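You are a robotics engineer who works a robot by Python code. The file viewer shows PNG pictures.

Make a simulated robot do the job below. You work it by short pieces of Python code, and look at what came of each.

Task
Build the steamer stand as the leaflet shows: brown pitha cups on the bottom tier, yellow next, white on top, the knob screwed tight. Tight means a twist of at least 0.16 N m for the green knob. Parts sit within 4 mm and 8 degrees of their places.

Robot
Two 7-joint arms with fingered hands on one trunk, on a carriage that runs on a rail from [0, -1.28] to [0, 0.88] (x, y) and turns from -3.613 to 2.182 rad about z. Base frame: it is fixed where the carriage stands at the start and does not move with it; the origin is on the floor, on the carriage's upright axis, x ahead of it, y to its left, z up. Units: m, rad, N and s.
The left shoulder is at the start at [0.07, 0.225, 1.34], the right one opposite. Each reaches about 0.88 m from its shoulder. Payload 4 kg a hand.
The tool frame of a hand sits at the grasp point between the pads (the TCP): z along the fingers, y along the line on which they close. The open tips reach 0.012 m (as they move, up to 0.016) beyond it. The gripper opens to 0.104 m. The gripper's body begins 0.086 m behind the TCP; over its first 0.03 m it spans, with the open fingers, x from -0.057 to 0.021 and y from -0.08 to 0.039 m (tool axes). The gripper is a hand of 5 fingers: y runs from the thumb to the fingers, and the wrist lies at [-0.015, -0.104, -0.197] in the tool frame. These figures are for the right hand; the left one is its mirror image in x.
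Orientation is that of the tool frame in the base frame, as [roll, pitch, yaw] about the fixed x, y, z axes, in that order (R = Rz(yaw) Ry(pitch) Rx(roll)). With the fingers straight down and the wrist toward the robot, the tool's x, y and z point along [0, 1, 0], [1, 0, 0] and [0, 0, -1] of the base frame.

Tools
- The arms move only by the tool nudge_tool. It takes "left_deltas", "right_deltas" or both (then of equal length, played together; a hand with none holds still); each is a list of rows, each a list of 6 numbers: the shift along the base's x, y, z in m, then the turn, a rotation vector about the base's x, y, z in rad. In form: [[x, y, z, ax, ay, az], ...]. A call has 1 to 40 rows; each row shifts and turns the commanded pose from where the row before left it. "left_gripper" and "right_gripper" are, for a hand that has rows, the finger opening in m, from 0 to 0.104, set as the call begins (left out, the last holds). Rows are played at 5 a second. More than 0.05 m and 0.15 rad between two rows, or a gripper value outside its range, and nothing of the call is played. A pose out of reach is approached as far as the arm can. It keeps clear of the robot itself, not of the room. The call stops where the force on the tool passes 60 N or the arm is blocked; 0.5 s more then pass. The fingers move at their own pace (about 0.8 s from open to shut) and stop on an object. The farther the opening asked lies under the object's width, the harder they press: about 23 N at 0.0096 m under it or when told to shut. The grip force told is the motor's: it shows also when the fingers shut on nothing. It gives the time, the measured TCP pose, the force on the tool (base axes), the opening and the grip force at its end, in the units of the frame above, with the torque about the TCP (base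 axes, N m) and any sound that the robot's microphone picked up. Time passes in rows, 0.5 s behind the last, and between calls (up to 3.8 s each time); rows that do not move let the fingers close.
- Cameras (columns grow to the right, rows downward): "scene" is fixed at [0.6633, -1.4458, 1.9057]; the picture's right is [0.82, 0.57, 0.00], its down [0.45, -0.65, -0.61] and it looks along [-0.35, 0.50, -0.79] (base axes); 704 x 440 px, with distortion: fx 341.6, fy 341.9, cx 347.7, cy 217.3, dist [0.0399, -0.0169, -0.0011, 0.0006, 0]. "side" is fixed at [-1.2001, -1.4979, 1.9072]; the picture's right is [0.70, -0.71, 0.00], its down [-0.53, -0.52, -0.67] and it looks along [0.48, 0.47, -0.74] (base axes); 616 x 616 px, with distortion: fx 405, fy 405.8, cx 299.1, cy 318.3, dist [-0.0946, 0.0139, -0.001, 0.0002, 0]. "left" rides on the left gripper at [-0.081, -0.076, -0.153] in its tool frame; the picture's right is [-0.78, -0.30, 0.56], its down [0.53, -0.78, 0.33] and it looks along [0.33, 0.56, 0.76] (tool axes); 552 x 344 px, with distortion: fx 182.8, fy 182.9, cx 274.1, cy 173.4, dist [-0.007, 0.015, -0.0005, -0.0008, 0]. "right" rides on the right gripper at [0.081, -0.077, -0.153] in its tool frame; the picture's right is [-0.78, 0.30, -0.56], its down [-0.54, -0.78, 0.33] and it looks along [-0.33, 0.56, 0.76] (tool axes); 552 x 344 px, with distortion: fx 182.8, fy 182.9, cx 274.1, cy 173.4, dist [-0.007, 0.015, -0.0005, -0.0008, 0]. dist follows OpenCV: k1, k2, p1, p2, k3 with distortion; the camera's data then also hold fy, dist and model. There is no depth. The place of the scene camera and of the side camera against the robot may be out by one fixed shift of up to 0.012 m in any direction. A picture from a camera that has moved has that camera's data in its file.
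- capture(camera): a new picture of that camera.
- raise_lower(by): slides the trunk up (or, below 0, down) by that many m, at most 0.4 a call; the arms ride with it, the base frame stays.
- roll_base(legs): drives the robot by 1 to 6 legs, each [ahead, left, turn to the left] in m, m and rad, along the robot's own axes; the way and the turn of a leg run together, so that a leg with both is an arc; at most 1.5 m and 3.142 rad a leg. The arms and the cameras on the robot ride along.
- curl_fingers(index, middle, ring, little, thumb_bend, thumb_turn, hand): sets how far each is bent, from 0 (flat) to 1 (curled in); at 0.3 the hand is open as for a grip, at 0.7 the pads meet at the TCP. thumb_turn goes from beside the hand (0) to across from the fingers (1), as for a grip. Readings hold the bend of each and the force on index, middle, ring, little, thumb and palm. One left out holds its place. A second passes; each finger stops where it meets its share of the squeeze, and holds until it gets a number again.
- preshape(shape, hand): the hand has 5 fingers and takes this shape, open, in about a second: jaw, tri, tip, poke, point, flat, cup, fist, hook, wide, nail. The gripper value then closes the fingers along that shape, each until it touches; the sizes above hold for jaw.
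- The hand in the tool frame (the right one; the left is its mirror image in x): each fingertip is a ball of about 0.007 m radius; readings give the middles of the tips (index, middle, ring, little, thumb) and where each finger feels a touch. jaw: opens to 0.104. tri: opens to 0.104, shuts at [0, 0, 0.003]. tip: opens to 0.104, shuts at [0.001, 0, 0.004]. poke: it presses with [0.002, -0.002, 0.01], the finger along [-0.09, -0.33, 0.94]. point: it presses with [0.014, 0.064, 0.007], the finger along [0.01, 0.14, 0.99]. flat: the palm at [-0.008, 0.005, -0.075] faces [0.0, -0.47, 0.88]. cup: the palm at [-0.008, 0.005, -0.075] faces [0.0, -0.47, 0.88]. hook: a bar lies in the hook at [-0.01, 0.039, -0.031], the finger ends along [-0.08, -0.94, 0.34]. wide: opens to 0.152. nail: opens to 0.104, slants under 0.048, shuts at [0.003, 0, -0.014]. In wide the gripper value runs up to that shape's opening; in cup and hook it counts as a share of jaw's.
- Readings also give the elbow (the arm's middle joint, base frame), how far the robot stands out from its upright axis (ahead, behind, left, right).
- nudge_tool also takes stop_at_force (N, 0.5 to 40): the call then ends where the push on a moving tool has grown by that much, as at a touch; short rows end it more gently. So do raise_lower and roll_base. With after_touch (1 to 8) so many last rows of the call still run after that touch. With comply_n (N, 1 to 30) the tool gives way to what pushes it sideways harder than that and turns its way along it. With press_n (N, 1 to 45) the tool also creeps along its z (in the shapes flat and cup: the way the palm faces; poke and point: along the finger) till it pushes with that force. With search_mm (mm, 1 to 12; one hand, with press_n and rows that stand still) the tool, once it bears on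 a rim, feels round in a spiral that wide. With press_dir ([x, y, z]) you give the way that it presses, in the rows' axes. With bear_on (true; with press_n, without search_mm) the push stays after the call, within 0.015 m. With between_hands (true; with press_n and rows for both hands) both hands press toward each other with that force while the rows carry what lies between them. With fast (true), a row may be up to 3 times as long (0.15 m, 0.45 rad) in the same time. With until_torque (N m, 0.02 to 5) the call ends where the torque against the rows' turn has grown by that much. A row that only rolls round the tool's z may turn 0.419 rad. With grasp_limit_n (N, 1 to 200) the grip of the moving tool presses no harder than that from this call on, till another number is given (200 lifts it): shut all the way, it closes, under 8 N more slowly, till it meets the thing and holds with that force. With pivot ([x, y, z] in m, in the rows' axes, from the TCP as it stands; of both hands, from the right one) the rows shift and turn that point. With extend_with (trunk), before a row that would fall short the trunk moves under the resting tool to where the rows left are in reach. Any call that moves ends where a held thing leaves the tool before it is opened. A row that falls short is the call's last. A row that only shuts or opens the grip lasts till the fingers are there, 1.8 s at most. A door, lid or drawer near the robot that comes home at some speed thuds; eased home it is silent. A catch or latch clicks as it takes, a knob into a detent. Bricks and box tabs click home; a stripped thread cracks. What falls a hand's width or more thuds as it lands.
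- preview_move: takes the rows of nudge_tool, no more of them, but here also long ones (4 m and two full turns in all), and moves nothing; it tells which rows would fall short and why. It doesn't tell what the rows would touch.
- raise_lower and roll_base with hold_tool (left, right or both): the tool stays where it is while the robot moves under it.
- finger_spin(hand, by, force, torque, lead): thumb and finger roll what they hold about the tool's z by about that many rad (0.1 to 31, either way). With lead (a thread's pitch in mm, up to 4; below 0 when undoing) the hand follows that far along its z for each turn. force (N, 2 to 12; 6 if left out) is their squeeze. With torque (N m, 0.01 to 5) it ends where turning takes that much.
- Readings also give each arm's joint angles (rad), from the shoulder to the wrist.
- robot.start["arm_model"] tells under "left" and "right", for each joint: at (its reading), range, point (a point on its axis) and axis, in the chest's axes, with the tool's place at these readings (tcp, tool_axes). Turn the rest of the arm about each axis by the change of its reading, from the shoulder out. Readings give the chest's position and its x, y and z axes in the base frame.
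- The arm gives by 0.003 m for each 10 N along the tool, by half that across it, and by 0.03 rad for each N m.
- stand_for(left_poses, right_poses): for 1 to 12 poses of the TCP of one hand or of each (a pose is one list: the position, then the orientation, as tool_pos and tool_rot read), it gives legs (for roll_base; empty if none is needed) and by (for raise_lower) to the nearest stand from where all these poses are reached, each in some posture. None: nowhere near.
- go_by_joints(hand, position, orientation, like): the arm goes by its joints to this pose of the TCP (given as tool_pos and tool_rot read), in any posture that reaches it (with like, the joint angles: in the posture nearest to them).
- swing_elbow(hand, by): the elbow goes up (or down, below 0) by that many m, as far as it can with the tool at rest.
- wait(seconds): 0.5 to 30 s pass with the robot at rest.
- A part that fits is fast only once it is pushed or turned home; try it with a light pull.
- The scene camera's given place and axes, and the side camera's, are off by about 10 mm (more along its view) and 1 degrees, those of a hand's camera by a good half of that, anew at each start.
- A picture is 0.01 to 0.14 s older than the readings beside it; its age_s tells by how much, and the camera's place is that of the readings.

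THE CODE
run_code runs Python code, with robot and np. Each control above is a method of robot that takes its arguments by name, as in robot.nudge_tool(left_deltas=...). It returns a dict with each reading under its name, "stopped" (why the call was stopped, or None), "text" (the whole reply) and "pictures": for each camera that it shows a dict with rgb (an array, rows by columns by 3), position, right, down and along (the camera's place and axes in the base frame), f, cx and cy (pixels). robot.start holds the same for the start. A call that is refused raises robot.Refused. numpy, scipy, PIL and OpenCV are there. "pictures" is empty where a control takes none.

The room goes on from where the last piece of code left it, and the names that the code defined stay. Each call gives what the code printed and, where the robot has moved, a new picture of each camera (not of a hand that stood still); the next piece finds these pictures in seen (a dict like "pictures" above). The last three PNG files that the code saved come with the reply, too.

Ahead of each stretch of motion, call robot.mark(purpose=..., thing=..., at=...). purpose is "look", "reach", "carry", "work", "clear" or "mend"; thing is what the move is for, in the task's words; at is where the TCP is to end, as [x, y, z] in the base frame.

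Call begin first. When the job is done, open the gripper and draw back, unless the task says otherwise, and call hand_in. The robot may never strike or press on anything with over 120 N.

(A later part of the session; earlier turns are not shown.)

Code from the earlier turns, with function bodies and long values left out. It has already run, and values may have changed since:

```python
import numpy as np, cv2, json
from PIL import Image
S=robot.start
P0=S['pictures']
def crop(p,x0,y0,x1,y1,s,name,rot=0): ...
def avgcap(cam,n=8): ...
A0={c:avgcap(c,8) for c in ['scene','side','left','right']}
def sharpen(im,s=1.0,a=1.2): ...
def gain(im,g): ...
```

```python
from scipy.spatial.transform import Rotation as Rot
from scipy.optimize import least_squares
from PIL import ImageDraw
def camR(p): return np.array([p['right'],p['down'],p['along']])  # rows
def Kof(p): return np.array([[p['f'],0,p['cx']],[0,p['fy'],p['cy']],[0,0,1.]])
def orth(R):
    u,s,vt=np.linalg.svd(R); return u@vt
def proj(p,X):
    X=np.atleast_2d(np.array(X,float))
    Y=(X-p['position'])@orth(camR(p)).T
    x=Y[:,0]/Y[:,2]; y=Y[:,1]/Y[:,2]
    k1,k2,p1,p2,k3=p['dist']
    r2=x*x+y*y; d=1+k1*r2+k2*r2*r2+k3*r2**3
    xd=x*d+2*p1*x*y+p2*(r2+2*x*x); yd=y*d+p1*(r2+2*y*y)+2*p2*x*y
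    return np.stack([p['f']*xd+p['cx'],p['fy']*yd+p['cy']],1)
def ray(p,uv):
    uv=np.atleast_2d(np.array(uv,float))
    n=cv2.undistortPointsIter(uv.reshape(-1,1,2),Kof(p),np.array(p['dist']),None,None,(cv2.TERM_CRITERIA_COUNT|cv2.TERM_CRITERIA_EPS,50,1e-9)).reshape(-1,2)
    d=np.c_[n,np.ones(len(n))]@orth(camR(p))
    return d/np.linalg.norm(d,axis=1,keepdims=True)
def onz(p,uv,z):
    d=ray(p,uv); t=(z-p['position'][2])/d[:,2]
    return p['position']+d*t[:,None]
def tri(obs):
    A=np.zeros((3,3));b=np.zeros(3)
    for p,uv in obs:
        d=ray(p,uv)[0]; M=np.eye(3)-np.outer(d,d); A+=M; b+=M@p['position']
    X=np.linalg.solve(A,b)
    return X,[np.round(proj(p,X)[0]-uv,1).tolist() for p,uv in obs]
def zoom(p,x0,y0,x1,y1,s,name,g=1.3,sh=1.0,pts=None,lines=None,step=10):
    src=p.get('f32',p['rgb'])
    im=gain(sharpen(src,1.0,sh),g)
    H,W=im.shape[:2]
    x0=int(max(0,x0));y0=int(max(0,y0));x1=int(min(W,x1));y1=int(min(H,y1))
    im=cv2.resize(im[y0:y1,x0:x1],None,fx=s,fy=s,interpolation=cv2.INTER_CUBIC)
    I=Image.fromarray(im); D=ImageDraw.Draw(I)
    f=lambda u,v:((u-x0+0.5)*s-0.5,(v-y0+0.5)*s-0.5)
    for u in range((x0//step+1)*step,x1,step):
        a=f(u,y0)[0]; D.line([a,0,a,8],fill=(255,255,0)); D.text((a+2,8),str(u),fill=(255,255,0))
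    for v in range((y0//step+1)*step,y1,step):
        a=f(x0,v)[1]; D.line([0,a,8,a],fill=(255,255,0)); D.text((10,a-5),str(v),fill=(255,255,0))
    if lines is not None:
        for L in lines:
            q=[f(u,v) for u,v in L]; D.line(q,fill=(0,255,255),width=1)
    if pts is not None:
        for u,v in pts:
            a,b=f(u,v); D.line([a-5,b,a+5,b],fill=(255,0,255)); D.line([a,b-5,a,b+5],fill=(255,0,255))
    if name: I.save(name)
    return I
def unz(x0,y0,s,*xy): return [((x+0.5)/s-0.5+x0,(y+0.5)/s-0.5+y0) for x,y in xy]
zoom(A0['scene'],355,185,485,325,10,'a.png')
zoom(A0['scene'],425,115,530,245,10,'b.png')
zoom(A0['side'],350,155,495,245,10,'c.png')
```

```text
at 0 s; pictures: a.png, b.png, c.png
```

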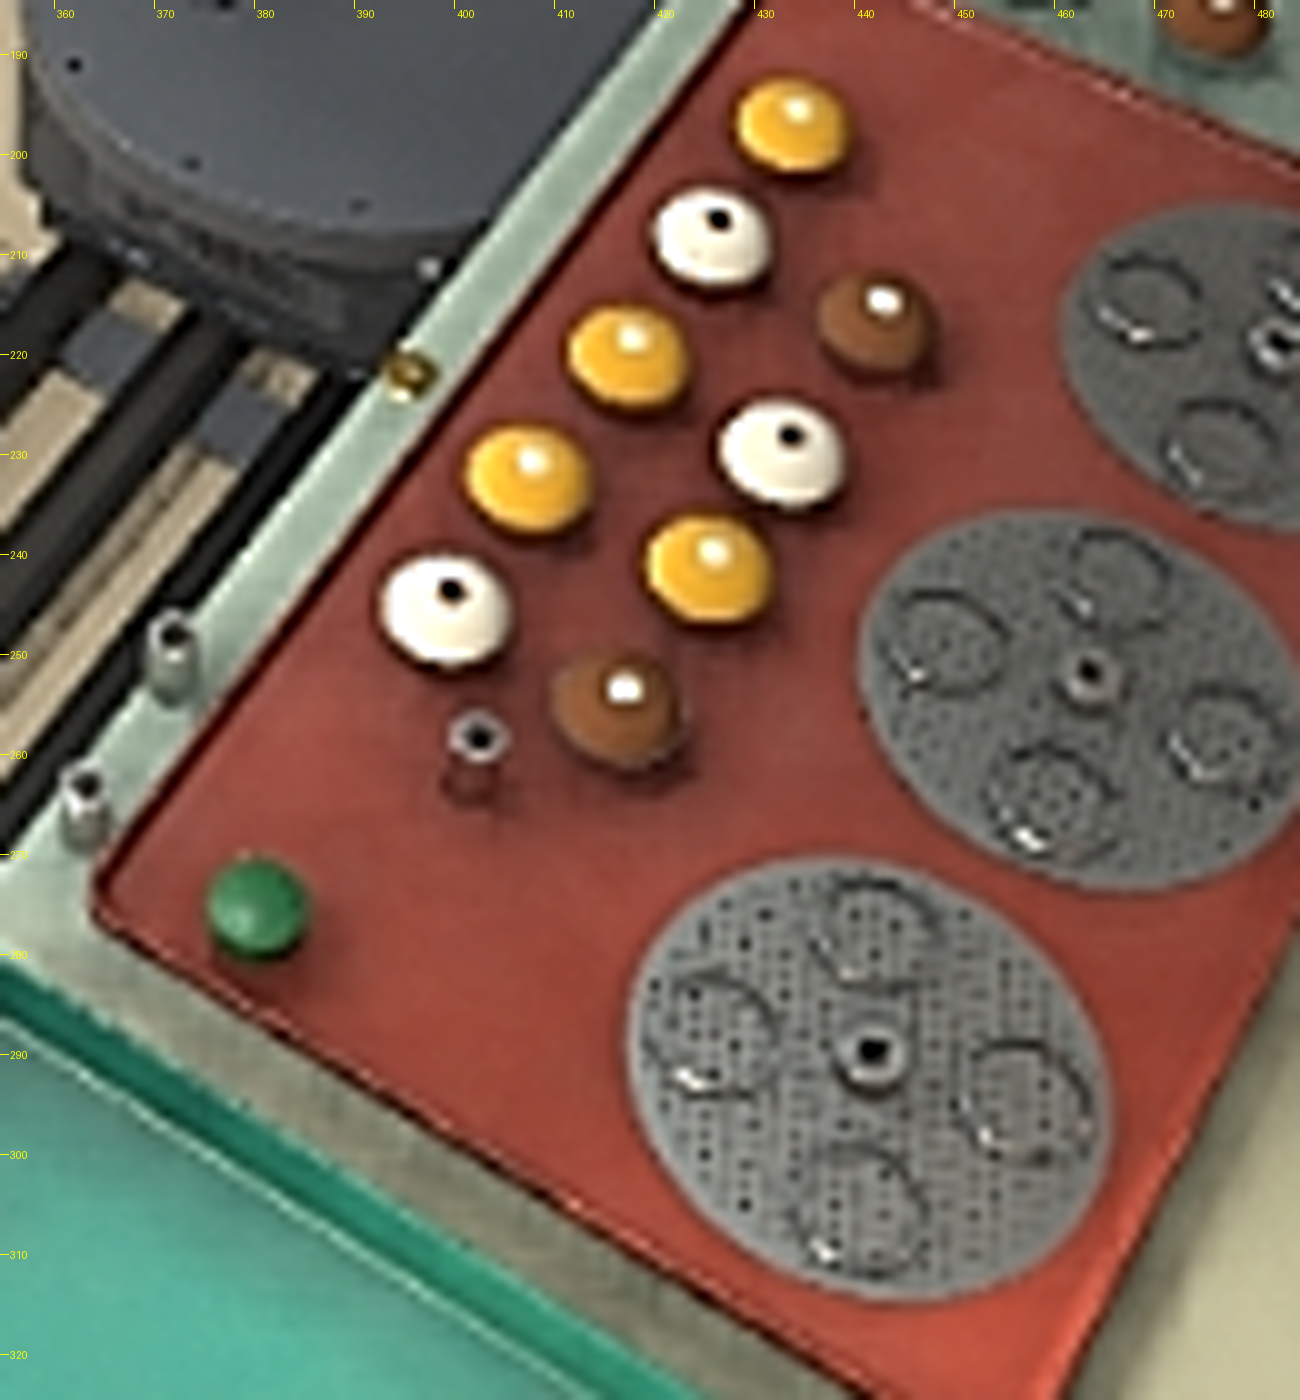

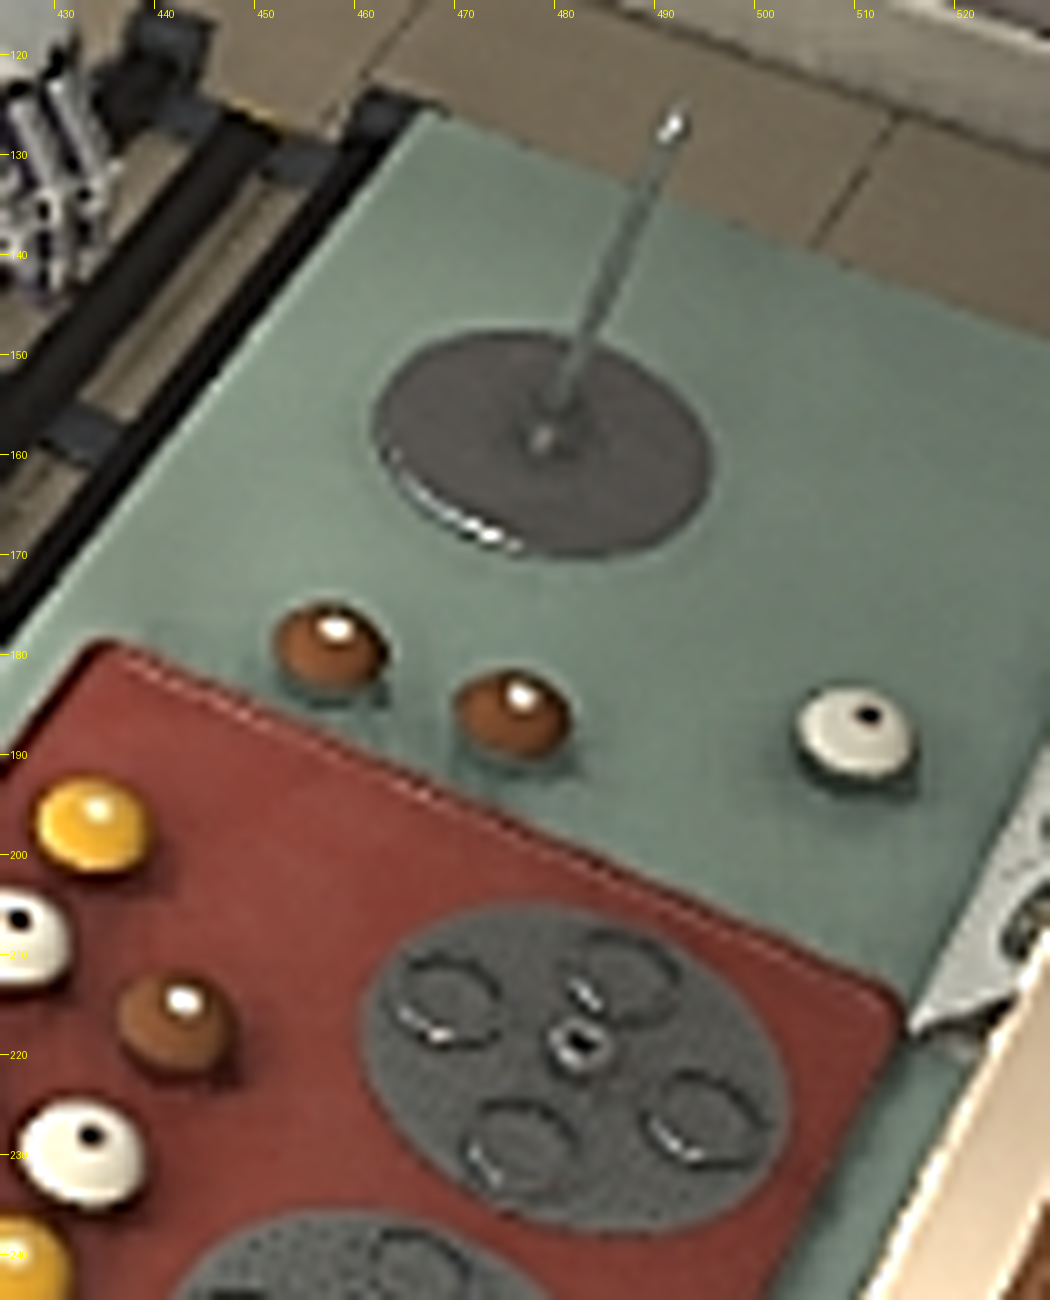

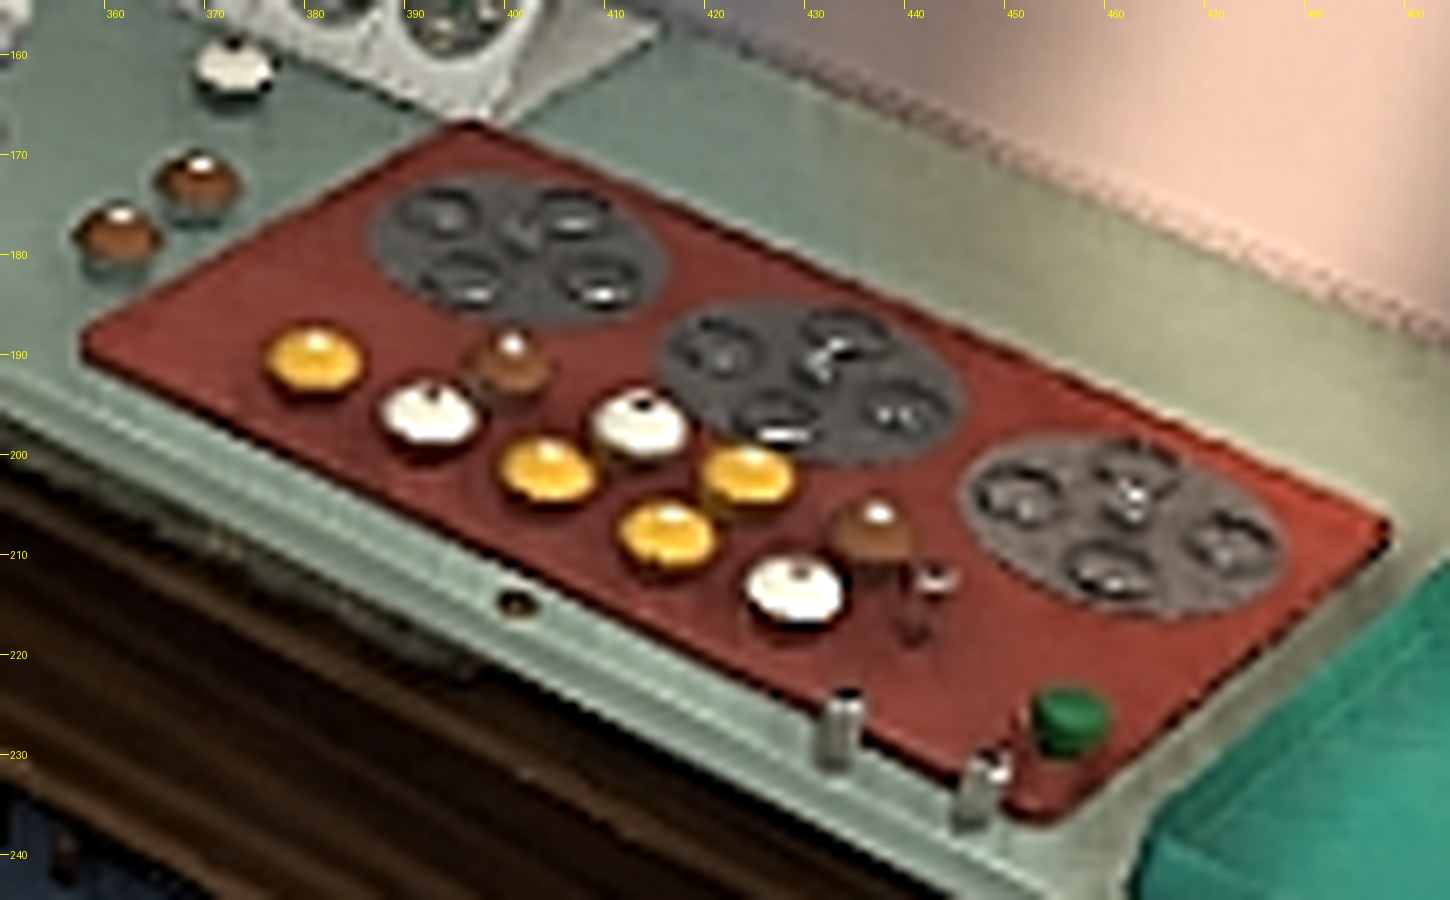

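```python
OBS=[]  # (picture key, name, uv, sigma)
PIC={'sc0':A0['scene'],'si0':A0['side'],'l0':A0['left'],'r0':A0['right']}
CAM={'sc0':'scene','si0':'side','l0':'left','r0':'right'}
def add(key,x0,y0,s,d,sig=0.3):
    for n,xy in d.items(): OBS.append((key,n,np.array(unz(x0,y0,s,xy)[0]),sig))
add('sc0',355,185,10,dict(Y1=(798,108),W1=(718,218),Y2=(632,337),Y3=(532,460),W3=(451,590),B3=(883,300),W2=(791,436),Y4=(714,551),B4=(625,689),S3=(479,737),S1=(174,636),S2=(86,784),WA=(409,374),P2=(1089,672),P3=(873,1049)))
add('sc0',425,115,10,dict(B1=(336,627),B2=(521,695),W0=(868,714),P1=(582,1043),ROD=(673,122)))
add('si0',350,155,10,dict(W0=(234,42),B2=(200,163),B1=(120,212),Y1=(317,341),W1=(432,391),Y2=(549,450),Y3=(671,514),W3=(800,572),B3=(513,343),W2=(643,402),Y4=(752,455),B4=(878,513),S3=(936,574),S1=(848,697),S2=(991,756),WA=(517,603)))
add('si0',350,155,10,dict(P3=(1135,487),P2=(825,355)),1.0)
add('l0',340,110,5,dict(W0=(230,434),B2=(600,607),B1=(846,825),P1=(830,241),ROD=(198,990)))
add('r0',60,0,4,dict(W0=(660,279),B2=(674,453),B1=(625,545),Y1=(829,735),W1=(920,793),W2=(1025,763),P1=(890,518),S1=(1198,1079)))
names=sorted(set(o[1] for o in OBS))
for n in names:
    X,e=tri([(PIC[k],uv) for k,m,uv,s in OBS if m==n]); print(n,X.round(4),e)
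```

```text
B1 [ 0.4617 -0.3189  0.8302] [[0.0, 0.1], [-1.0, 0.6], [2.4, -0.6], [1.2, -1.7]]
B2 [ 0.5427 -0.3111  0.8281] [[0.1, 0.3], [-1.0, 0.3], [1.3, -0.8], [0.9, -1.0]]
B3 [ 0.4976 -0.5529  0.8391] [[-0.2, 0.4], [-0.2, -0.3]]
B4 [ 0.4981 -0.7691  0.837 ] [[-0.3, 0.5], [-0.3, -0.4]]
P1 [ 0.6333 -0.4637  0.8169] [[0.0, 0.3], [2.0, 0.1], [-0.4, -0.7]]
P2 [ 0.6321 -0.6592  0.8249] [[-0.4, 0.8], [-0.4, -0.5]]
P3 [ 0.6324 -0.8412  0.8265] [[-0.3, 0.5], [-0.2, -0.3]]
ROD [ 0.4832 -0.1204  0.9789] [[-0.1, -0.1], [-0.2, -0.4]]
S1 [ 0.3489 -0.8435  0.8373] [[-0.9, 0.1], [-0.1, -0.2], [-0.3, -1.1]]
S2 [ 0.3588 -0.9132  0.8357] [[-0.3, 0.5], [-0.3, -0.3]]
S3 [ 0.4653 -0.8197  0.8409] [[-0.3, 0.6], [-0.3, -0.4]]
W0 [ 0.667  -0.2385  0.8293] [[0.4, 0.1], [-1.1, 0.6], [0.8, -0.5], [1.5, -0.8]]
W1 [ 0.424  -0.552   0.8385] [[-0.5, 0.3], [-0.5, 0.2], [0.9, -1.1]]
W2 [ 0.4961 -0.6322  0.8373] [[-0.5, 0.3], [-0.4, 0.1], [0.6, -0.8]]
W3 [ 0.4253 -0.7689  0.8368] [[-0.4, 0.8], [-0.4, -0.5]]
WA [ 0.3522 -0.6635  0.8012] [[-0.2, 0.3], [-0.2, -0.2]]
Y1 [ 0.4243 -0.4793  0.8365] [[-0.4, 0.4], [-0.7, 0.2], [1.2, -1.1]]
Y2 [ 0.4252 -0.6246  0.8384] [[-0.2, 0.3], [-0.2, -0.2]]
Y3 [ 0.4214 -0.6986  0.8374] [[-0.2, 0.4], [-0.2, -0.3]]
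Y4 [ 0.4972 -0.697   0.8377] [[-0.3, 0.5], [-0.2, -0.3]]
at 0 s; pictures: none, as the robot has not moved
```

```python
def Rrpy(r): return Rot.from_euler('xyz',r).as_matrix()
def tips(S,h): return np.array(S[h+'_tool_pos'])+np.array(S[h+'_fingertips'])@Rrpy(S[h+'_tool_rot']).T
def montage(ims,name):
    W=sum(i.width for i in ims);H=max(i.height for i in ims)
    M=Image.new('RGB',(W,H));x=0
    for i in ims: M.paste(i,(x,0)); x+=i.width
    M.save(name)
tl,tr=tips(S,'left'),tips(S,'right')
montage([zoom(A0['scene'],520,45,595,105,9,None,pts=proj(A0['scene'],tl)),zoom(A0['scene'],395,100,450,155,9,None,pts=proj(A0['scene'],tr))],'a.png')
montage([zoom(A0['side'],335,50,385,100,10,None,pts=proj(A0['side'],tl)),zoom(A0['side'],335,120,395,175,10,None,pts=proj(A0['side'],tr))],'b.png')
montage([zoom(A0['left'],210,120,320,290,6,None,g=2,pts=proj(A0['left'],tl)),zoom(A0['right'],230,130,340,300,6,None,g=2,pts=proj(A0['right'],tr))],'c.png')
```

```text
at 0 s; pictures: a.png, b.png, c.png
```

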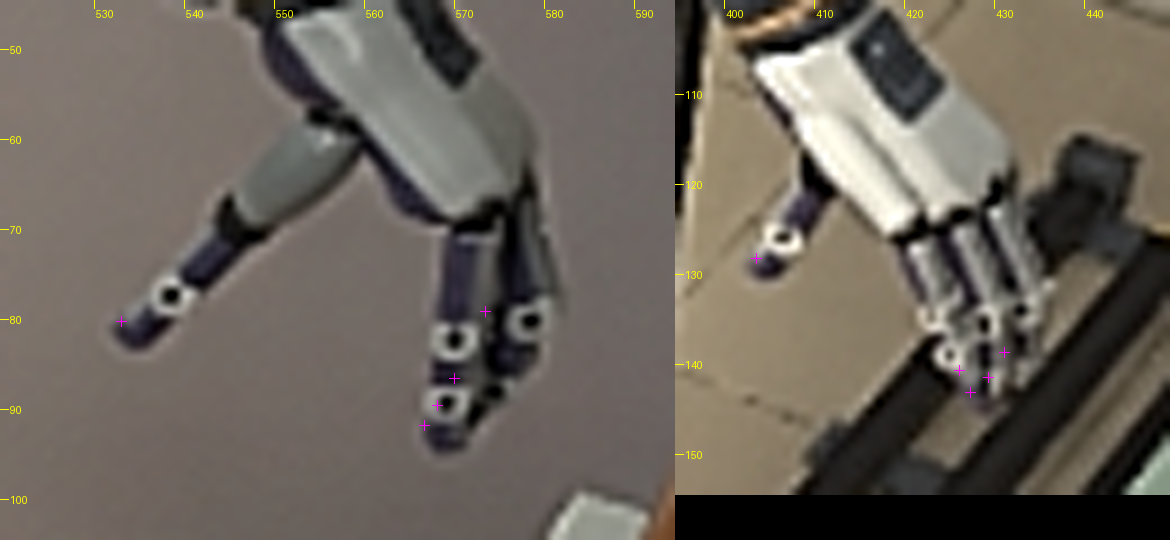

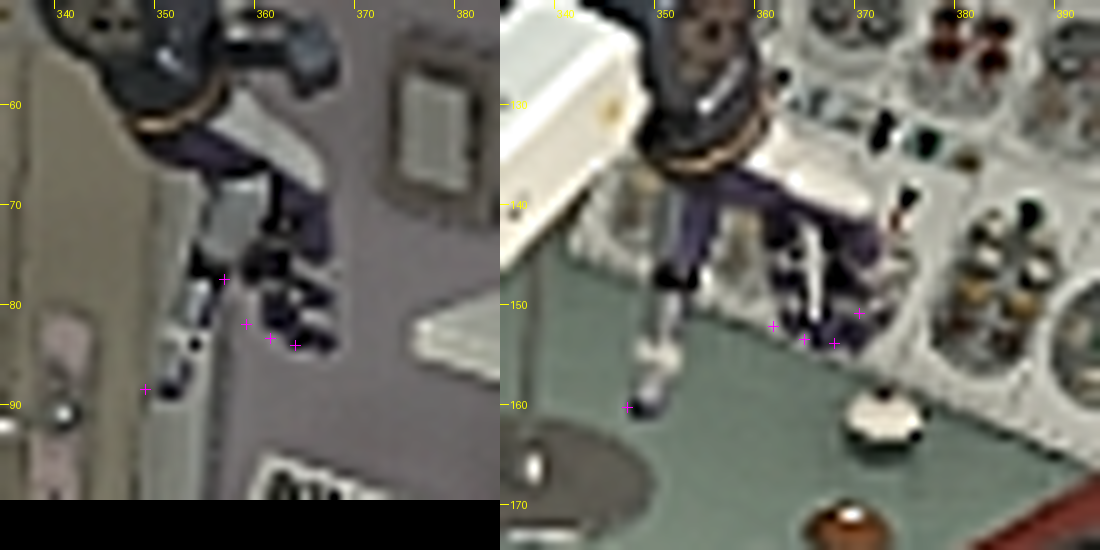

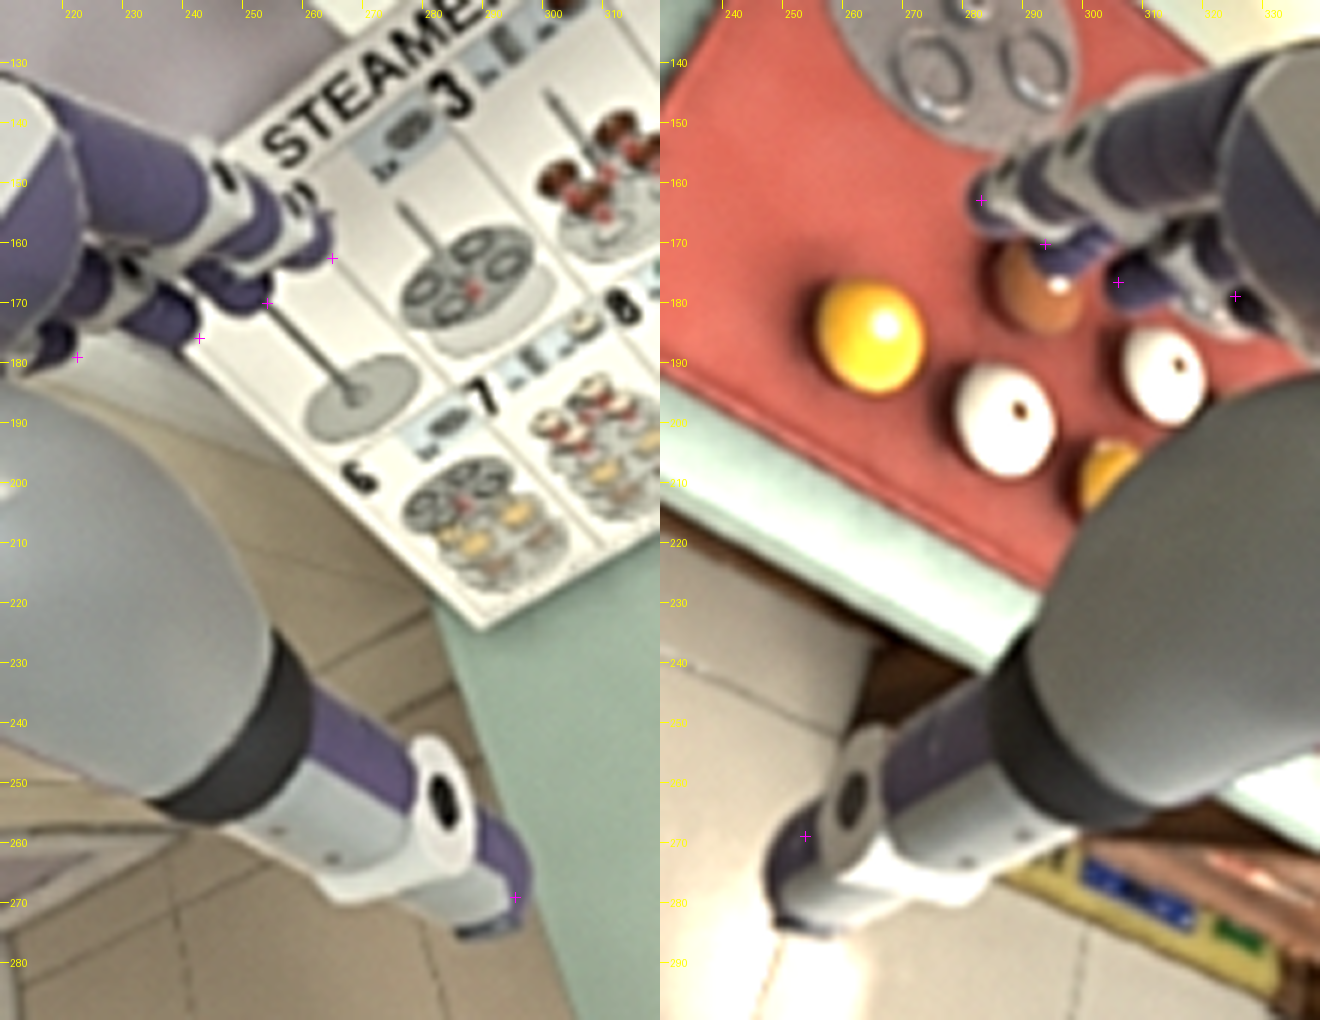

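```python
KN=[] # known pts: (key, X, uv, sig)
def addk(key,X,x0,y0,s,xy,sig=0.7): KN.append((key,np.array(X),np.array(unz(x0,y0,s,xy)[0]),sig))
def tool_from_model(h): 
    m=S['arm_model'][h]; return np.array(m['tcp'])+[0,0,1.34], np.array(m['tool_axes']).T
for h,key,x0,y0,xs in [('left','l0',210,120,[(297,235),(238,282),(163,312),None,(487,875)]),('right','r0',230,130,[(340,200),(405,243),(480,277),None,(148,872)])]:
    p,R=tool_from_model(h); T=p+np.array(S[h+'_fingertips'])@R.T
    for i,xy in enumerate(xs):
        if xy: addk(key,T[i],x0,y0,6,xy,0.9)
addk('sc0',tl[4],520,45,9,(135,330),0.5);addk('sc0',tl[0],520,45,9,(447,432),0.5);addk('sc0',tr[4],395,100,9,(90,262),0.5)
addk('si0',tl[4],335,50,10,(170,385),0.5);addk('si0',tr[4],335,120,10,(145,402),0.5)
CN=['scene','side','left','right']
DEL={c:np.zeros(6) for c in CN}
def corr(p,c,d=None):
    d=DEL[c] if d is None else d
    R=orth(camR(p)); q=dict(p)
    q['position']=p['position']+d[:3]@R
    R2=Rot.from_rotvec(d[3:]).as_matrix()@R
    q['right'],q['down'],q['along']=R2
    return q
PT={}
def BA(verbose=True,extra=None):
    names=sorted(set(o[1] for o in OBS))
    names=[n for n in names if sum(o[1]==n for o in OBS)>=2]
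    for n in names:
        if n not in PT: PT[n]=tri([(corr(PIC[k],CAM[k]),uv) for k,m,uv,s in OBS if m==n])[0]
    x0=np.r_[np.concatenate([DEL[c] for c in CN]),np.concatenate([PT[n] for n in names])]
    keys=sorted(set([o[0] for o in OBS]+[o[0] for o in KN]))
    idx={n:i for i,n in enumerate(names)}
    G={k:[o for o in OBS if o[0]==k and o[1] in idx] for k in keys}
    GK={k:[o for o in KN if o[0]==k] for k in keys}
    def res(x,detail=False):
        D={c:x[6*i:6*i+6] for i,c in enumerate(CN)}; X=x[24:].reshape(-1,3); r=[];det=[]
        for k in keys:
            q=corr(PIC[k],CAM[k],D[CAM[k]])
            P=[X[idx[o[1]]] for o in G[k]]+[o[1] for o in GK[k]]
            U=np.array([o[2] for o in G[k]]+[o[2] for o in GK[k]]); sg=np.array([o[3] for o in G[k]]+[o[3] for o in GK[k]])
            e=proj(q,P)-U; r.append((e/sg[:,None]).ravel())
            if detail: det+=[(k,n,ee.round(1).tolist()) for n,ee,s in zip([o[1] for o in G[k]]+['kn']*len(GK[k]),e,sg) if np.abs(ee).max()>2*s]
        for c in CN:
            sp,sr=(0.012,0.012) if c in('scene','side') else (0.004,0.007)
            r.append(D[c][:3]/sp); r.append(D[c][3:]/sr)
        if extra: r.append(np.array(extra({n:X[i] for n,i in idx.items()})))
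        return det if detail else np.concatenate(r)
    o=least_squares(res,x0,loss='soft_l1',f_scale=2,x_scale=1e-3)
    for i,c in enumerate(CN): DEL[c]=o.x[6*i:6*i+6]
    C=np.linalg.inv(o.jac.T@o.jac); sd=np.sqrt(np.diag(C))
    for n,i in idx.items(): PT[n]=o.x[24+3*i:27+3*i]
    if verbose:
        print('cost',round(o.cost,1),len(o.fun),'big',res(o.x,True))
        for i,c in enumerate(CN): print(c,(DEL[c]*1000).round(1),(sd[6*i:6*i+6]*1000).round(1))
        for n,i in idx.items():
            if verbose is True or n in verbose: print(n,PT[n].round(4),(sd[24+3*i:27+3*i]*1000).round(1))
def ex0(X):
    t=['Y1','Y2','Y3','Y4','W1','W2','W3','B3','B4']; m=np.mean([X[n][2] for n in t])
    u=['B1','B2','W0']; m2=np.mean([X[n][2] for n in u])
    return [(X[n][2]-m)/0.0005 for n in t]+[(X[n][2]-m2)/0.0005 for n in u]+[(X['P1'][2]-X['P2'][2])/0.0005,(X['P3'][2]-X['P2'][2])/0.0005,(X['S1'][2]-X['S2'][2])/0.0005]
BA(extra=ex0)
```

```text
cost 18.4 167 big []
scene [ 2.4  1.2  4.6 -1.9  3.2  4.2] [6.6 7.2 5.4 5.2 4.8 2.7]
side [ 1.  -3.8  0.8  3.6  2.7  6.4] [8.2 7.1 8.1 3.4 3.9 3.4]
left [ 4.   3.1  2.8  5.3 -8.6  0.1] [1.  1.1 1.4 4.5 4.  2.8]
right [-2.9  0.3  7.2 -3.8  0.7 -5.9] [1.1 1.1 1.3 3.7 4.4 3.3]
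B1 [ 0.4556 -0.3181  0.8307] [1.2 1.3 1.9]
B2 [ 0.5356 -0.3103  0.8303] [1.3 1.3 1.9]
B3 [ 0.4924 -0.5462  0.8351] [1.6 1.8 1.8]
B4 [ 0.494  -0.7634  0.8349] [2.  2.  1.8]
P1 [ 0.627 -0.462  0.819] [1.5 1.6 2.1]
P2 [ 0.6276 -0.6487  0.8191] [2.  2.2 2.2]
P3 [ 0.6289 -0.8324  0.8191] [2.4 2.2 2.2]
ROD [ 0.4785 -0.1246  0.982 ] [1.  1.3 2.5]
S1 [ 0.3478 -0.8371  0.8331] [1.9 2.2 2.1]
S2 [ 0.3558 -0.9082  0.8332] [2.3 2.3 2.1]
S3 [ 0.4617 -0.8139  0.8383] [2.1 2.2 2.5]
W0 [ 0.6582 -0.2386  0.8305] [1.5 1.5 1.9]
W1 [ 0.4208 -0.5466  0.8353] [1.3 1.4 1.7]
W2 [ 0.4924 -0.626   0.835 ] [1.6 1.6 1.8]
W3 [ 0.4212 -0.7634  0.835 ] [2.  2.  1.8]
WA [ 0.3474 -0.6584  0.7982] [1.8 2.  2.4]
Y1 [ 0.4204 -0.4743  0.835 ] [1.2 1.2 1.7]
Y2 [ 0.4202 -0.6188  0.835 ] [1.7 1.8 1.8]
Y3 [ 0.4169 -0.6933  0.835 ] [1.8 1.9 1.8]
Y4 [ 0.4927 -0.691   0.835 ] [1.9 1.9 1.8]
at 0 s; pictures: none, as the robot has not moved
```

```python
def C(k): return corr(PIC[k],CAM[k])
def ortho(q,xc,yc,z,half,ppm=4000,g=1.4,sh=0.8,grid=0.01,circles=(),pts=()):
    n=int(2*half*ppm); a=(np.arange(n)-n/2+0.5)/ppm
    U,V=np.meshgrid(a,a)   # picture right = -y, picture down = -x
    X=np.stack([xc-V,yc-U,np.full_like(U,z)],-1).reshape(-1,3)
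    uv=proj(q,X).reshape(n,n,2).astype(np.float32)
    src=gain(sharpen(q.get('f32',q['rgb']),1.0,sh),g)
    I=Image.fromarray(cv2.remap(src,uv[...,0],uv[...,1],cv2.INTER_CUBIC)); D=ImageDraw.Draw(I)
    f=lambda x,y:((yc-y)*ppm+n/2-0.5,(xc-x)*ppm+n/2-0.5)
    for k in range(int(np.ceil((yc-half)/grid)),int((yc+half)//grid)+1):
        u=f(xc,k*grid)[0]; D.line([u,0,u,8],fill=(255,255,0)); D.text((u-10,8),'%d'%round(k*grid*1000),fill=(255,255,0))
    for k in range(int(np.ceil((xc-half)/grid)),int((xc+half)//grid)+1):
        v=f(k*grid,yc)[1]; D.line([0,v,8,v],fill=(255,255,0)); D.text((10,v-5),'%d'%round(k*grid*1000),fill=(255,255,0))
    for (x,y,r) in circles:
        u,v=f(x,y); D.ellipse([u-r*ppm,v-r*ppm,u+r*ppm,v+r*ppm],outline=(0,255,255))
    for (x,y) in pts:
        u,v=f(x,y); D.line([u-5,v,u+5,v],fill=(255,0,255)); D.line([u,v-5,u,v+5],fill=(255,0,255))
    return I
montage([ortho(C(k),0.627,-0.462,0.806,0.1,3000,grid=0.02) for k in ['l0','r0','sc0']],'a.png')
montage([ortho(C(k),0.4785,-0.1246,0.803,0.1,3000,grid=0.02) for k in ['l0','r0','sc0']],'b.png')
montage([zoom(A0['side'],365,60,565,150,5,None,step=20),zoom(A0['scene'],480,90,620,310,4,None,step=20)],'c.png')
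```

```text
at 0 s; pictures: a.png, b.png, c.png
```

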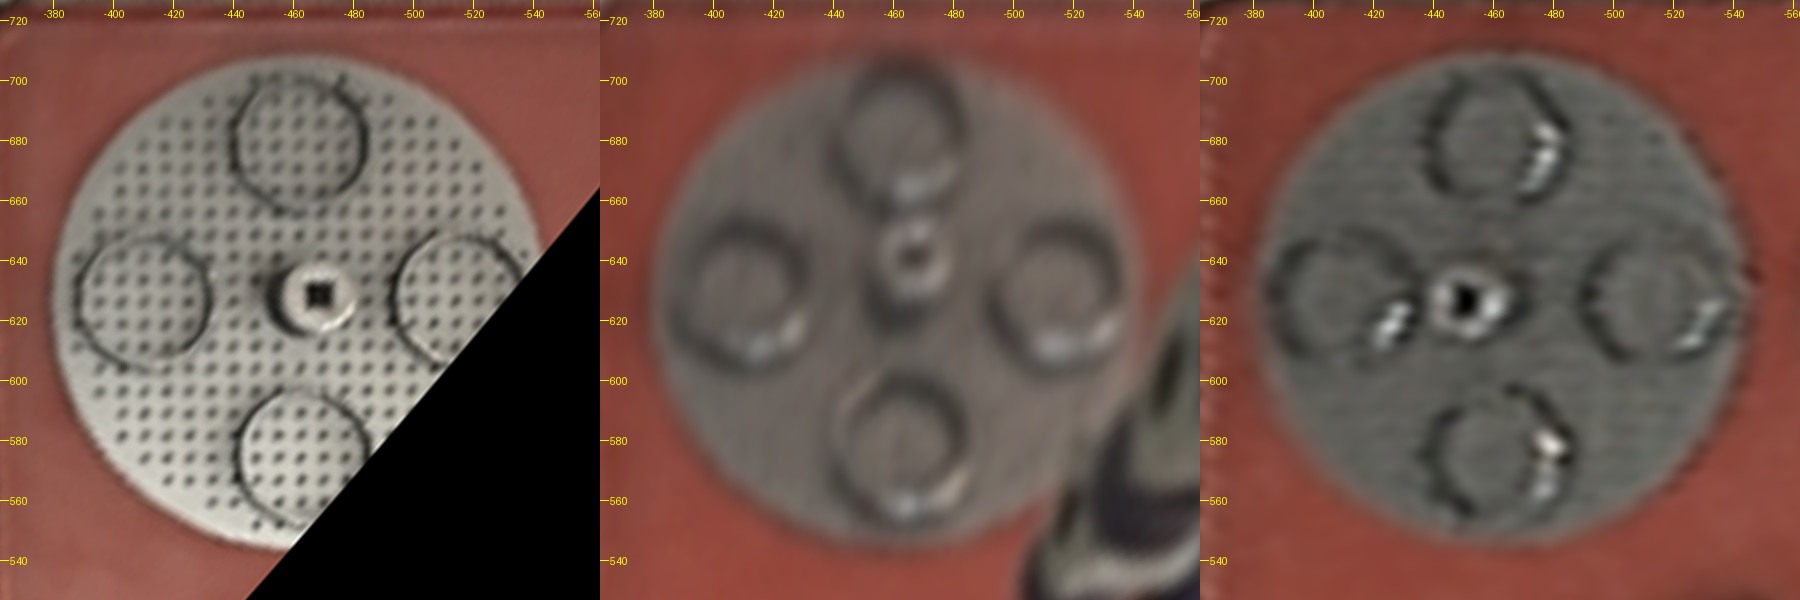

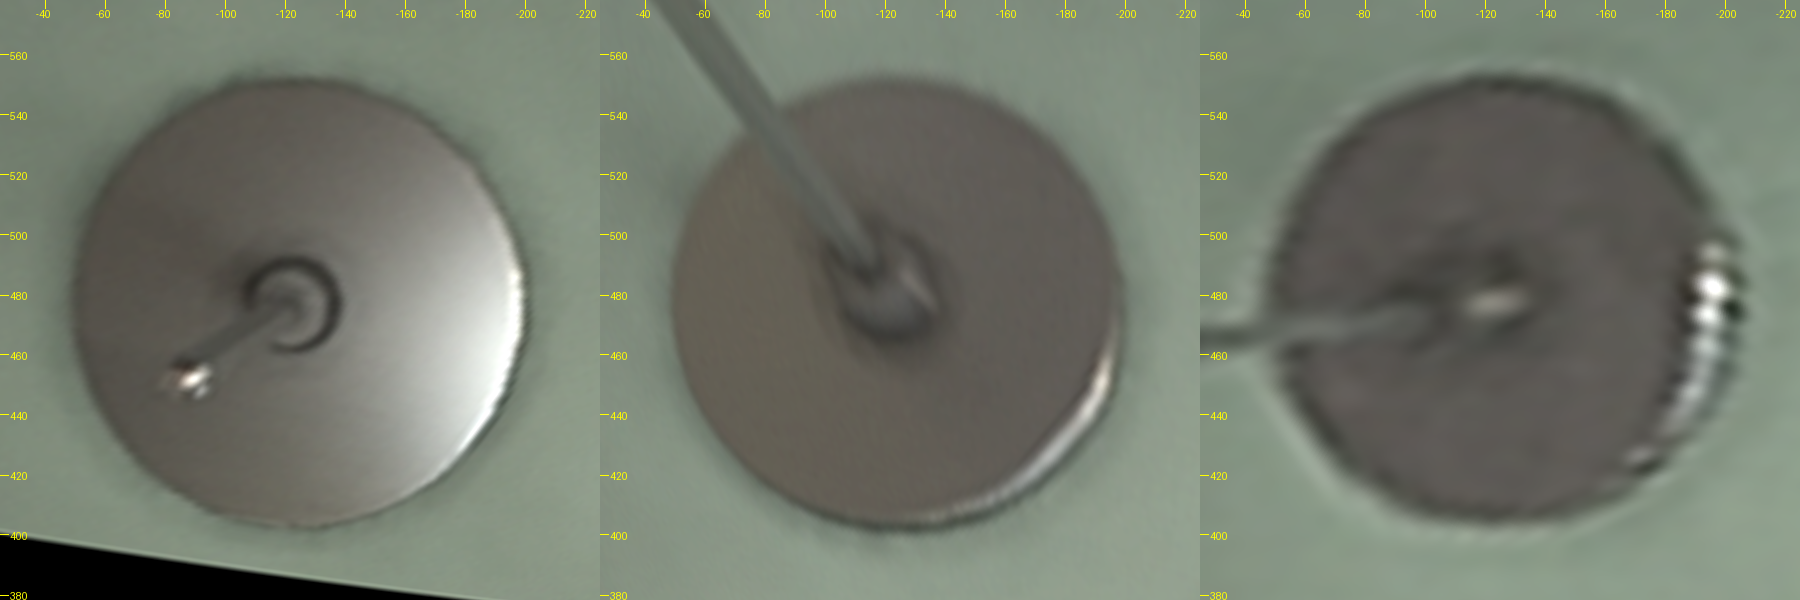

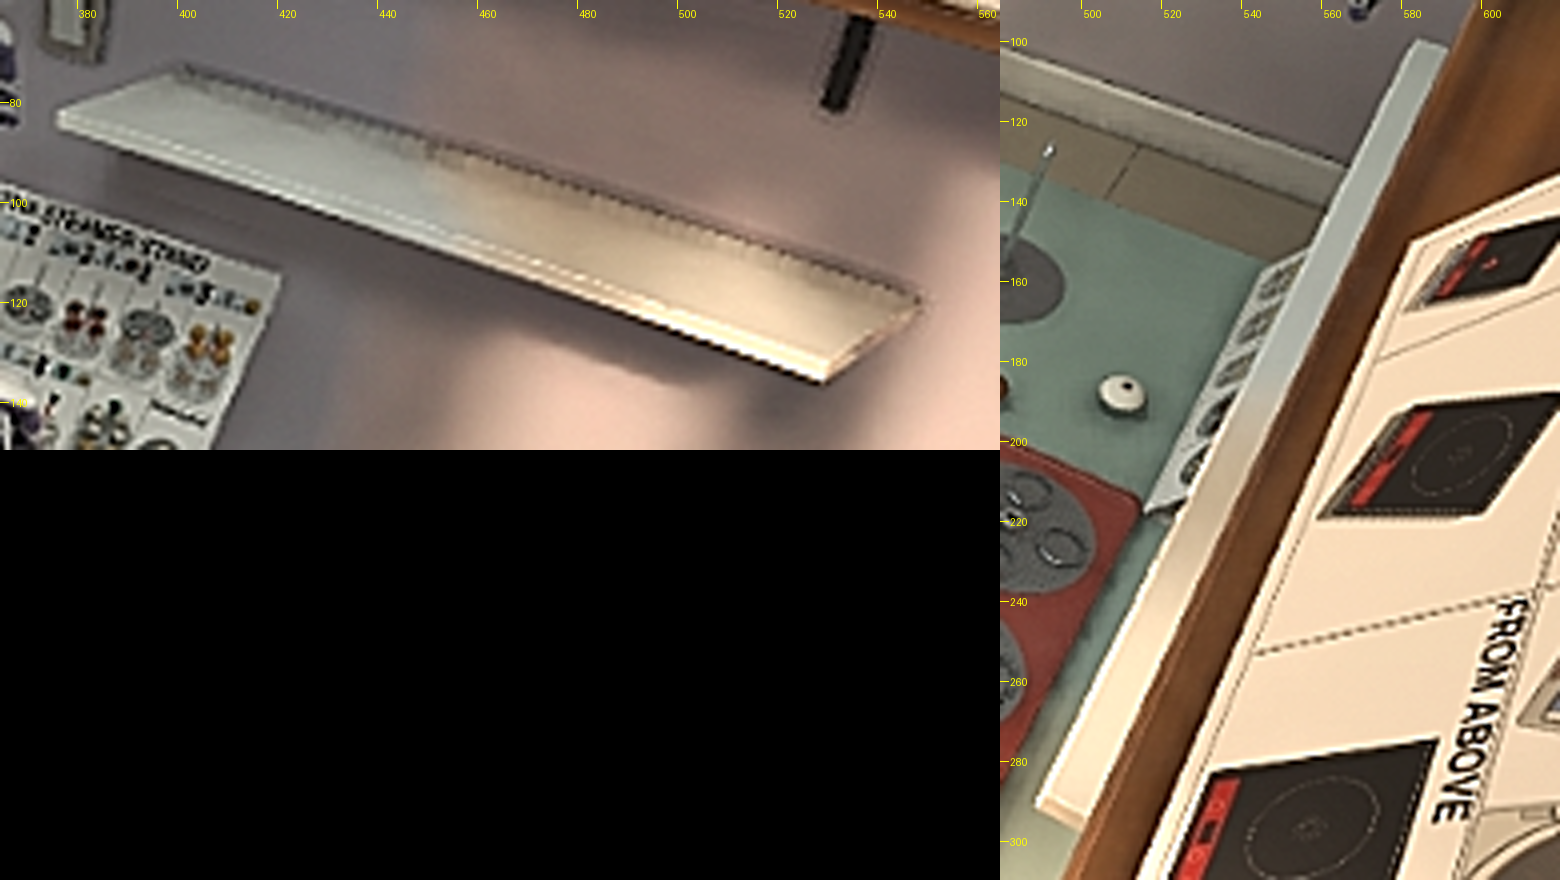

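```python
print(tri([(C('si0'),unz(365,60,5,(58,114))[0]),(C('sc0'),unz(480,90,4,(418,40))[0])]))
print(tri([(C('si0'),unz(365,60,5,(825,366))[0]),(C('sc0'),unz(480,90,4,(42,792))[0])]))
print('knob',tri([(C('si0'),unz(350,155,10,(1072,712))[0]),(C('sc0'),unz(355,185,10,(258,902))[0])]))
print('leaflet foot',onz(C('l0'),[(417,152),(290,224)],0.797))
AM=S['arm_model']
def fk(h,q,full=False):
    m=AM[h]; R=np.eye(3); t=np.zeros(3); pts=[];axs=[]
    for i in range(7):
        a=np.array(m['axis'][i]); a=a/np.linalg.norm(a); p=np.array(m['point'][i])
        pts.append(R@p+t); axs.append(R@a)
        Ri=Rot.from_rotvec(a*(q[i]-m['at'][i])).as_matrix()
        t=t+R@(p-Ri@p); R=R@Ri
    P=R@np.array(m['tcp'])+t; RR=R@orth(np.array(m['tool_axes']).T)
    return (P,RR,np.array(pts),np.array(axs)) if full else (P,RR)
def ik(h,P,R,q0,chest,it=60,mid=0.02):
    q=np.array(q0,float); rg=np.array(AM[h]['range']); P=np.array(P)-chest
    c=rg.mean(1); w=(rg[:,1]-rg[:,0])/2
    for k in range(it):
        p,r,pts,axs=fk(h,q,True)
        e=np.r_[P-p,0.3*Rot.from_matrix(R@r.T).as_rotvec()]
        J=np.vstack([np.cross(axs,p-pts).T,0.3*axs.T])
        Ji=J.T@np.linalg.inv(J@J.T+1e-5*np.eye(6))
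        u=(q-c)/w; g=-u**5/w
        dq=Ji@e+(np.eye(7)-Ji@J)@g*(0.3 if k<it-8 else 0)
        s=np.abs(dq).max(); dq*=min(1,0.3/max(s,1e-9))
        q=np.clip(q+dq,rg[:,0]+0.01,rg[:,1]-0.01)
    p,r,pts,axs=fk(h,q,True)
    return q,np.linalg.norm(P-p),np.linalg.norm(Rot.from_matrix(R@r.T).as_rotvec()),np.minimum(q-rg[:,0],rg[:,1]-q).min(),pts[3]+chest
R0=np.array([[0,1,0],[1,0,0],[0,0,-1.]]).T
def ori(h,yaw,tilt=0,pitch=0):
    # tilt>0: hand body leans to the little finger side
    s=1 if h=='right' else -1
    return Rot.from_euler('z',yaw,degrees=True).as_matrix()@Rot.from_euler('y',-pitch,degrees=True).as_matrix()@Rot.from_euler('x',s*tilt,degrees=True).as_matrix()@R0
print(ori('right',0,30).T@[0,0,1], ori('left',0,30).T@[0,0,1])
for h in ['left','right']:
    print(h,fk(h,np.zeros(7),True)[2].round(3).tolist(),fk(h,np.zeros(7))[0].round(3))
```

```text
(array([ 0.72359702, -0.14967485,  1.21252484]), [[-0.1, -0.5], [-0.4, 0.7]])
(array([ 0.7252227 , -0.98887548,  1.21023215]), [[-0.1, -0.1], [-0.1, 0.2]])
knob (array([ 0.42894505, -0.91028804,  0.82484067]), [[-0.2, -0.2], [-0.2, 0.3]])
leaflet foot [[ 0.73196211 -0.36854298  0.797     ]
 [ 0.72493871  0.05303887  0.797     ]]
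[ 0.5        0.        -0.8660254] [-0.5        0.        -0.8660254]
left [[0.07, 0.155, 0.0], [0.07, 0.225, 0.0], [0.07, 0.225, -0.102], [0.09, 0.225, -0.34], [0.07, 0.225, -0.442], [0.07, 0.225, -0.66], [0.07, 0.225, -0.715]] [ 0.035  0.21  -0.88 ]
right [[0.07, -0.155, 0.0], [0.07, -0.225, 0.0], [0.07, -0.225, -0.102], [0.09, -0.225, -0.34], [0.07, -0.225, -0.442], [0.07, -0.225, -0.66], [0.07, -0.225, -0.715]] [ 0.035 -0.21  -0.88 ]
at 0 s; pictures: none, as the robot has not moved
```

```python
ROD=PT['ROD'].copy()
def ring(k,z=0.845):
    d={'R':(0,-1),'L':(0,1),'F':(1,0),'N':(-1,0)}[k]; return np.array([ROD[0]+0.053*d[0],ROD[1]+0.053*d[1],z])
Z=lambda p,z:np.array([p[0],p[1],z])
poses=[('right','P1',Z(PT['P1'],.815),45,28),('right','P1b',Z(PT['P1'],.815),-45,28),('right','P2',Z(PT['P2'],.815),-45,28),('right','P3',Z(PT['P3'],.815),-45,28),
('right','rodlo',Z(ROD,.83),45,28),('right','rodhi',Z(ROD,1.03),45,28),('right','S2',Z(PT['S2'],.83),-45,28),('right','S3',Z(PT['S3'],.83),-45,28),
('right','B4',Z(PT['B4'],.82),0,0),('right','B3',Z(PT['B3'],.82),45,0),('right','rR',ring('R'),20,0),('right','rF',ring('F'),80,0),('right','rN',ring('N'),-60,0),('right','rL',ring('L'),130,0),
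('right','WA',Z(PT['WA'],.80),-90,0),('right','KN',(0.429,-0.91,.82),0,0),('right','top',Z(ROD,1.0),45,0),
('left','B1',Z(PT['B1'],.815),-20,0),('left','Y1',Z(PT['Y1'],.82),-45,0),('left','Y2',Z(PT['Y2'],.82),-45,0),('left','W0',Z(PT['W0'],.815),-45,0),('left','rL',ring('L'),-20,0),('left','rN',ring('N'),60,0),('left','rF',ring('F'),-80,0)]
qn={'right':[0.3,0.5,0.0,1.5,0.8,-0.8,0.0],'left':[0.3,0.5,0.0,1.5,-0.8,0.8,0.0]}
for cy,cz in [(-0.3,1.34),(-0.3,1.26),(-0.36,1.28)]:
    print(cy,cz)
    for h,n,P,yw,t in poses:
        q,e,er,m,el=ik(h,P,ori(h,yw,t),qn[h],np.array([0,cy,cz]))
        print(' ',h[0],n,'FAIL' if e>0.001 or er>0.01 else '',round(m,2),q.round(1),el.round(2)) if (cz==1.26 or m<0.35 or e>0.001) else None
```

```text
-0.3 1.34
  r P1 FAIL 0.01 [ 1.   0.1 -0.5  0.   1.4 -1.1 -1.2] [ 0.36 -0.56  1.17]
  r rF  0.28 [ 0.8 -0.1 -1.2  0.8  1.2 -0.8 -0.7] [ 0.33 -0.46  1.12]
  r rN FAIL 0.01 [ 0.7 -0.4 -1.4  0.7  0.1 -1.8  2.3] [ 0.26 -0.38  1.1 ]
  r rL FAIL 0.08 [ 0.9 -0.3 -1.2  0.3  1.4 -1.3 -1.7] [ 0.33 -0.4   1.16]
  l Y2 FAIL 0.01 [ 0.7 -0.4 -1.5  0.7  0.2 -0.8  0.7] [ 0.26 -0.22  1.1 ]
  l rN FAIL 0.01 [ 1.5 -0.4  2.6  2.2  0.3  0.1 -0.9] [ 0.39 -0.19  1.29]
-0.3 1.26
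  r P1  0.71 [ 0.8  0.3 -0.6  0.7  1.4 -1.2 -0.7] [ 0.31 -0.63  1.05]
  r P1b  0.58 [ 0.3  0.2 -0.4  1.6 -0.2 -1.1  1.4] [ 0.18 -0.58  0.94]
  r P2  0.7 [ 0.2  0.3  0.   1.5  0.1 -1.   0.9] [ 0.16 -0.63  0.95]
  r P3  0.92 [ 0.4  0.5  0.2  1.1  0.6 -0.8  0.5] [ 0.19 -0.7   0.99]
  r rodlo  0.47 [ 0.7  0.1 -1.1  1.3  0.9 -0.9  0.2] [ 0.29 -0.53  1.  ]
  r rodhi  0.55 [ 1.   0.1 -1.1  1.6  1.1 -1.1  0.6] [ 0.37 -0.56  1.1 ]
  r S2  0.77 [-0.4  0.5  0.8  1.6  1.  -1.   0.1] [-0.03 -0.69  0.98]
  r S3  0.79 [-0.2  0.5  0.5  1.7  0.7 -0.9  0.6] [ 0.02 -0.69  0.97]
  r B4  0.85 [-0.1  0.8  0.1  1.7  0.8 -1.   0. ] [ 0.07 -0.77  1.02]
  r B3  0.73 [ 0.2  0.8 -0.4  1.8  1.  -1.  -0.4] [ 0.13 -0.76  1.02]
  r rR  0.43 [ 0.6  0.  -1.1  1.6  0.1 -1.4  0.8] [ 0.26 -0.52  0.98]
  r rF  0.36 [ 0.9 -0.  -1.2  1.1  1.1 -1.  -0.5] [ 0.35 -0.49  1.06]
  r rN FAIL 0.01 [ 0.7 -0.4 -1.3  1.   0.1 -2.   2.2] [ 0.28 -0.38  1.03]
  r rL FAIL 0.01 [ 1.1 -0.4 -1.3  0.4  1.7 -1.3 -1.6] [ 0.35 -0.38  1.12]
  r WA  0.27 [-0.2 -0.   0.1  2.1 -0.7 -1.7  1.3] [ 0.02 -0.51  0.92]
  r KN  0.9 [-0.3  0.9  0.4  1.4  1.2 -0.9 -0.5] [ 0.03 -0.79  1.05]
  r top  0.44 [ 1.1  0.  -1.3  1.7  0.7 -1.3  0.7] [ 0.38 -0.52  1.12]
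  l B1  0.66 [ 0.3  0.3 -1.   1.9  0.  -1.3  0.7] [ 0.19 -0.    0.95]
  l Y1  0.44 [ 0.6  0.  -1.3  1.6  0.3 -1.2  0.6] [ 0.27 -0.08  0.99]
  l Y2  0.01 [ 0.8 -0.4 -1.5  1.   0.3 -1.   0.8] [ 0.29 -0.22  1.05]
  l W0  0.79 [ 1.1  0.4 -1.5  1.1  1.3 -0.6 -0.1] [0.36 0.04 1.11]
  l rL  0.5 [ 0.4  1.  -0.9  2.   0.6 -0.9  0.6] [0.16 0.2  1.08]
  l rN  0.21 [-0.  -0.1 -0.4  2.  -0.8 -1.8  1.1] [ 0.08 -0.12  0.92]
  l rF  0.52 [ 1.4  0.8 -2.   1.5 -0.9  0.6  2. ] [0.32 0.15 1.22]
-0.36 1.28
  r rodlo  0.32 [ 0.8 -0.1 -1.2  1.1  1.  -0.7  0.3] [ 0.31 -0.54  1.04]
  r rR  0.3 [ 0.7 -0.1 -1.3  1.4  0.1 -1.3  1. ] [ 0.28 -0.53  1.02]
  r rF  0.16 [ 1.  -0.2 -1.3  0.8  1.2 -0.8 -0.5] [ 0.34 -0.48  1.1 ]
  r rN FAIL 0.01 [ 0.8 -0.4 -1.4  0.7  0.3 -1.9  2.3] [ 0.29 -0.44  1.07]
  r rL FAIL 0.01 [ 1.1 -0.4 -1.2  0.1  1.5 -1.3 -1.7] [ 0.34 -0.44  1.14]
  r WA  0.25 [-0.2 -0.1 -0.   2.  -0.7 -1.8  1.4] [ 0.02 -0.56  0.94]
  r top  0.28 [ 1.2 -0.1 -1.4  1.5  0.7 -1.3  0.8] [ 0.38 -0.52  1.15]
  l Y2  0.2 [ 0.7 -0.2 -1.4  1.3  0.3 -1.1  0.7] [ 0.28 -0.22  1.03]
  l rN  0.31 [-0.1 -0.  -0.2  2.  -0.6 -1.7  1.1] [ 0.06 -0.14  0.94]
at 0 s; pictures: none, as the robot has not moved
```

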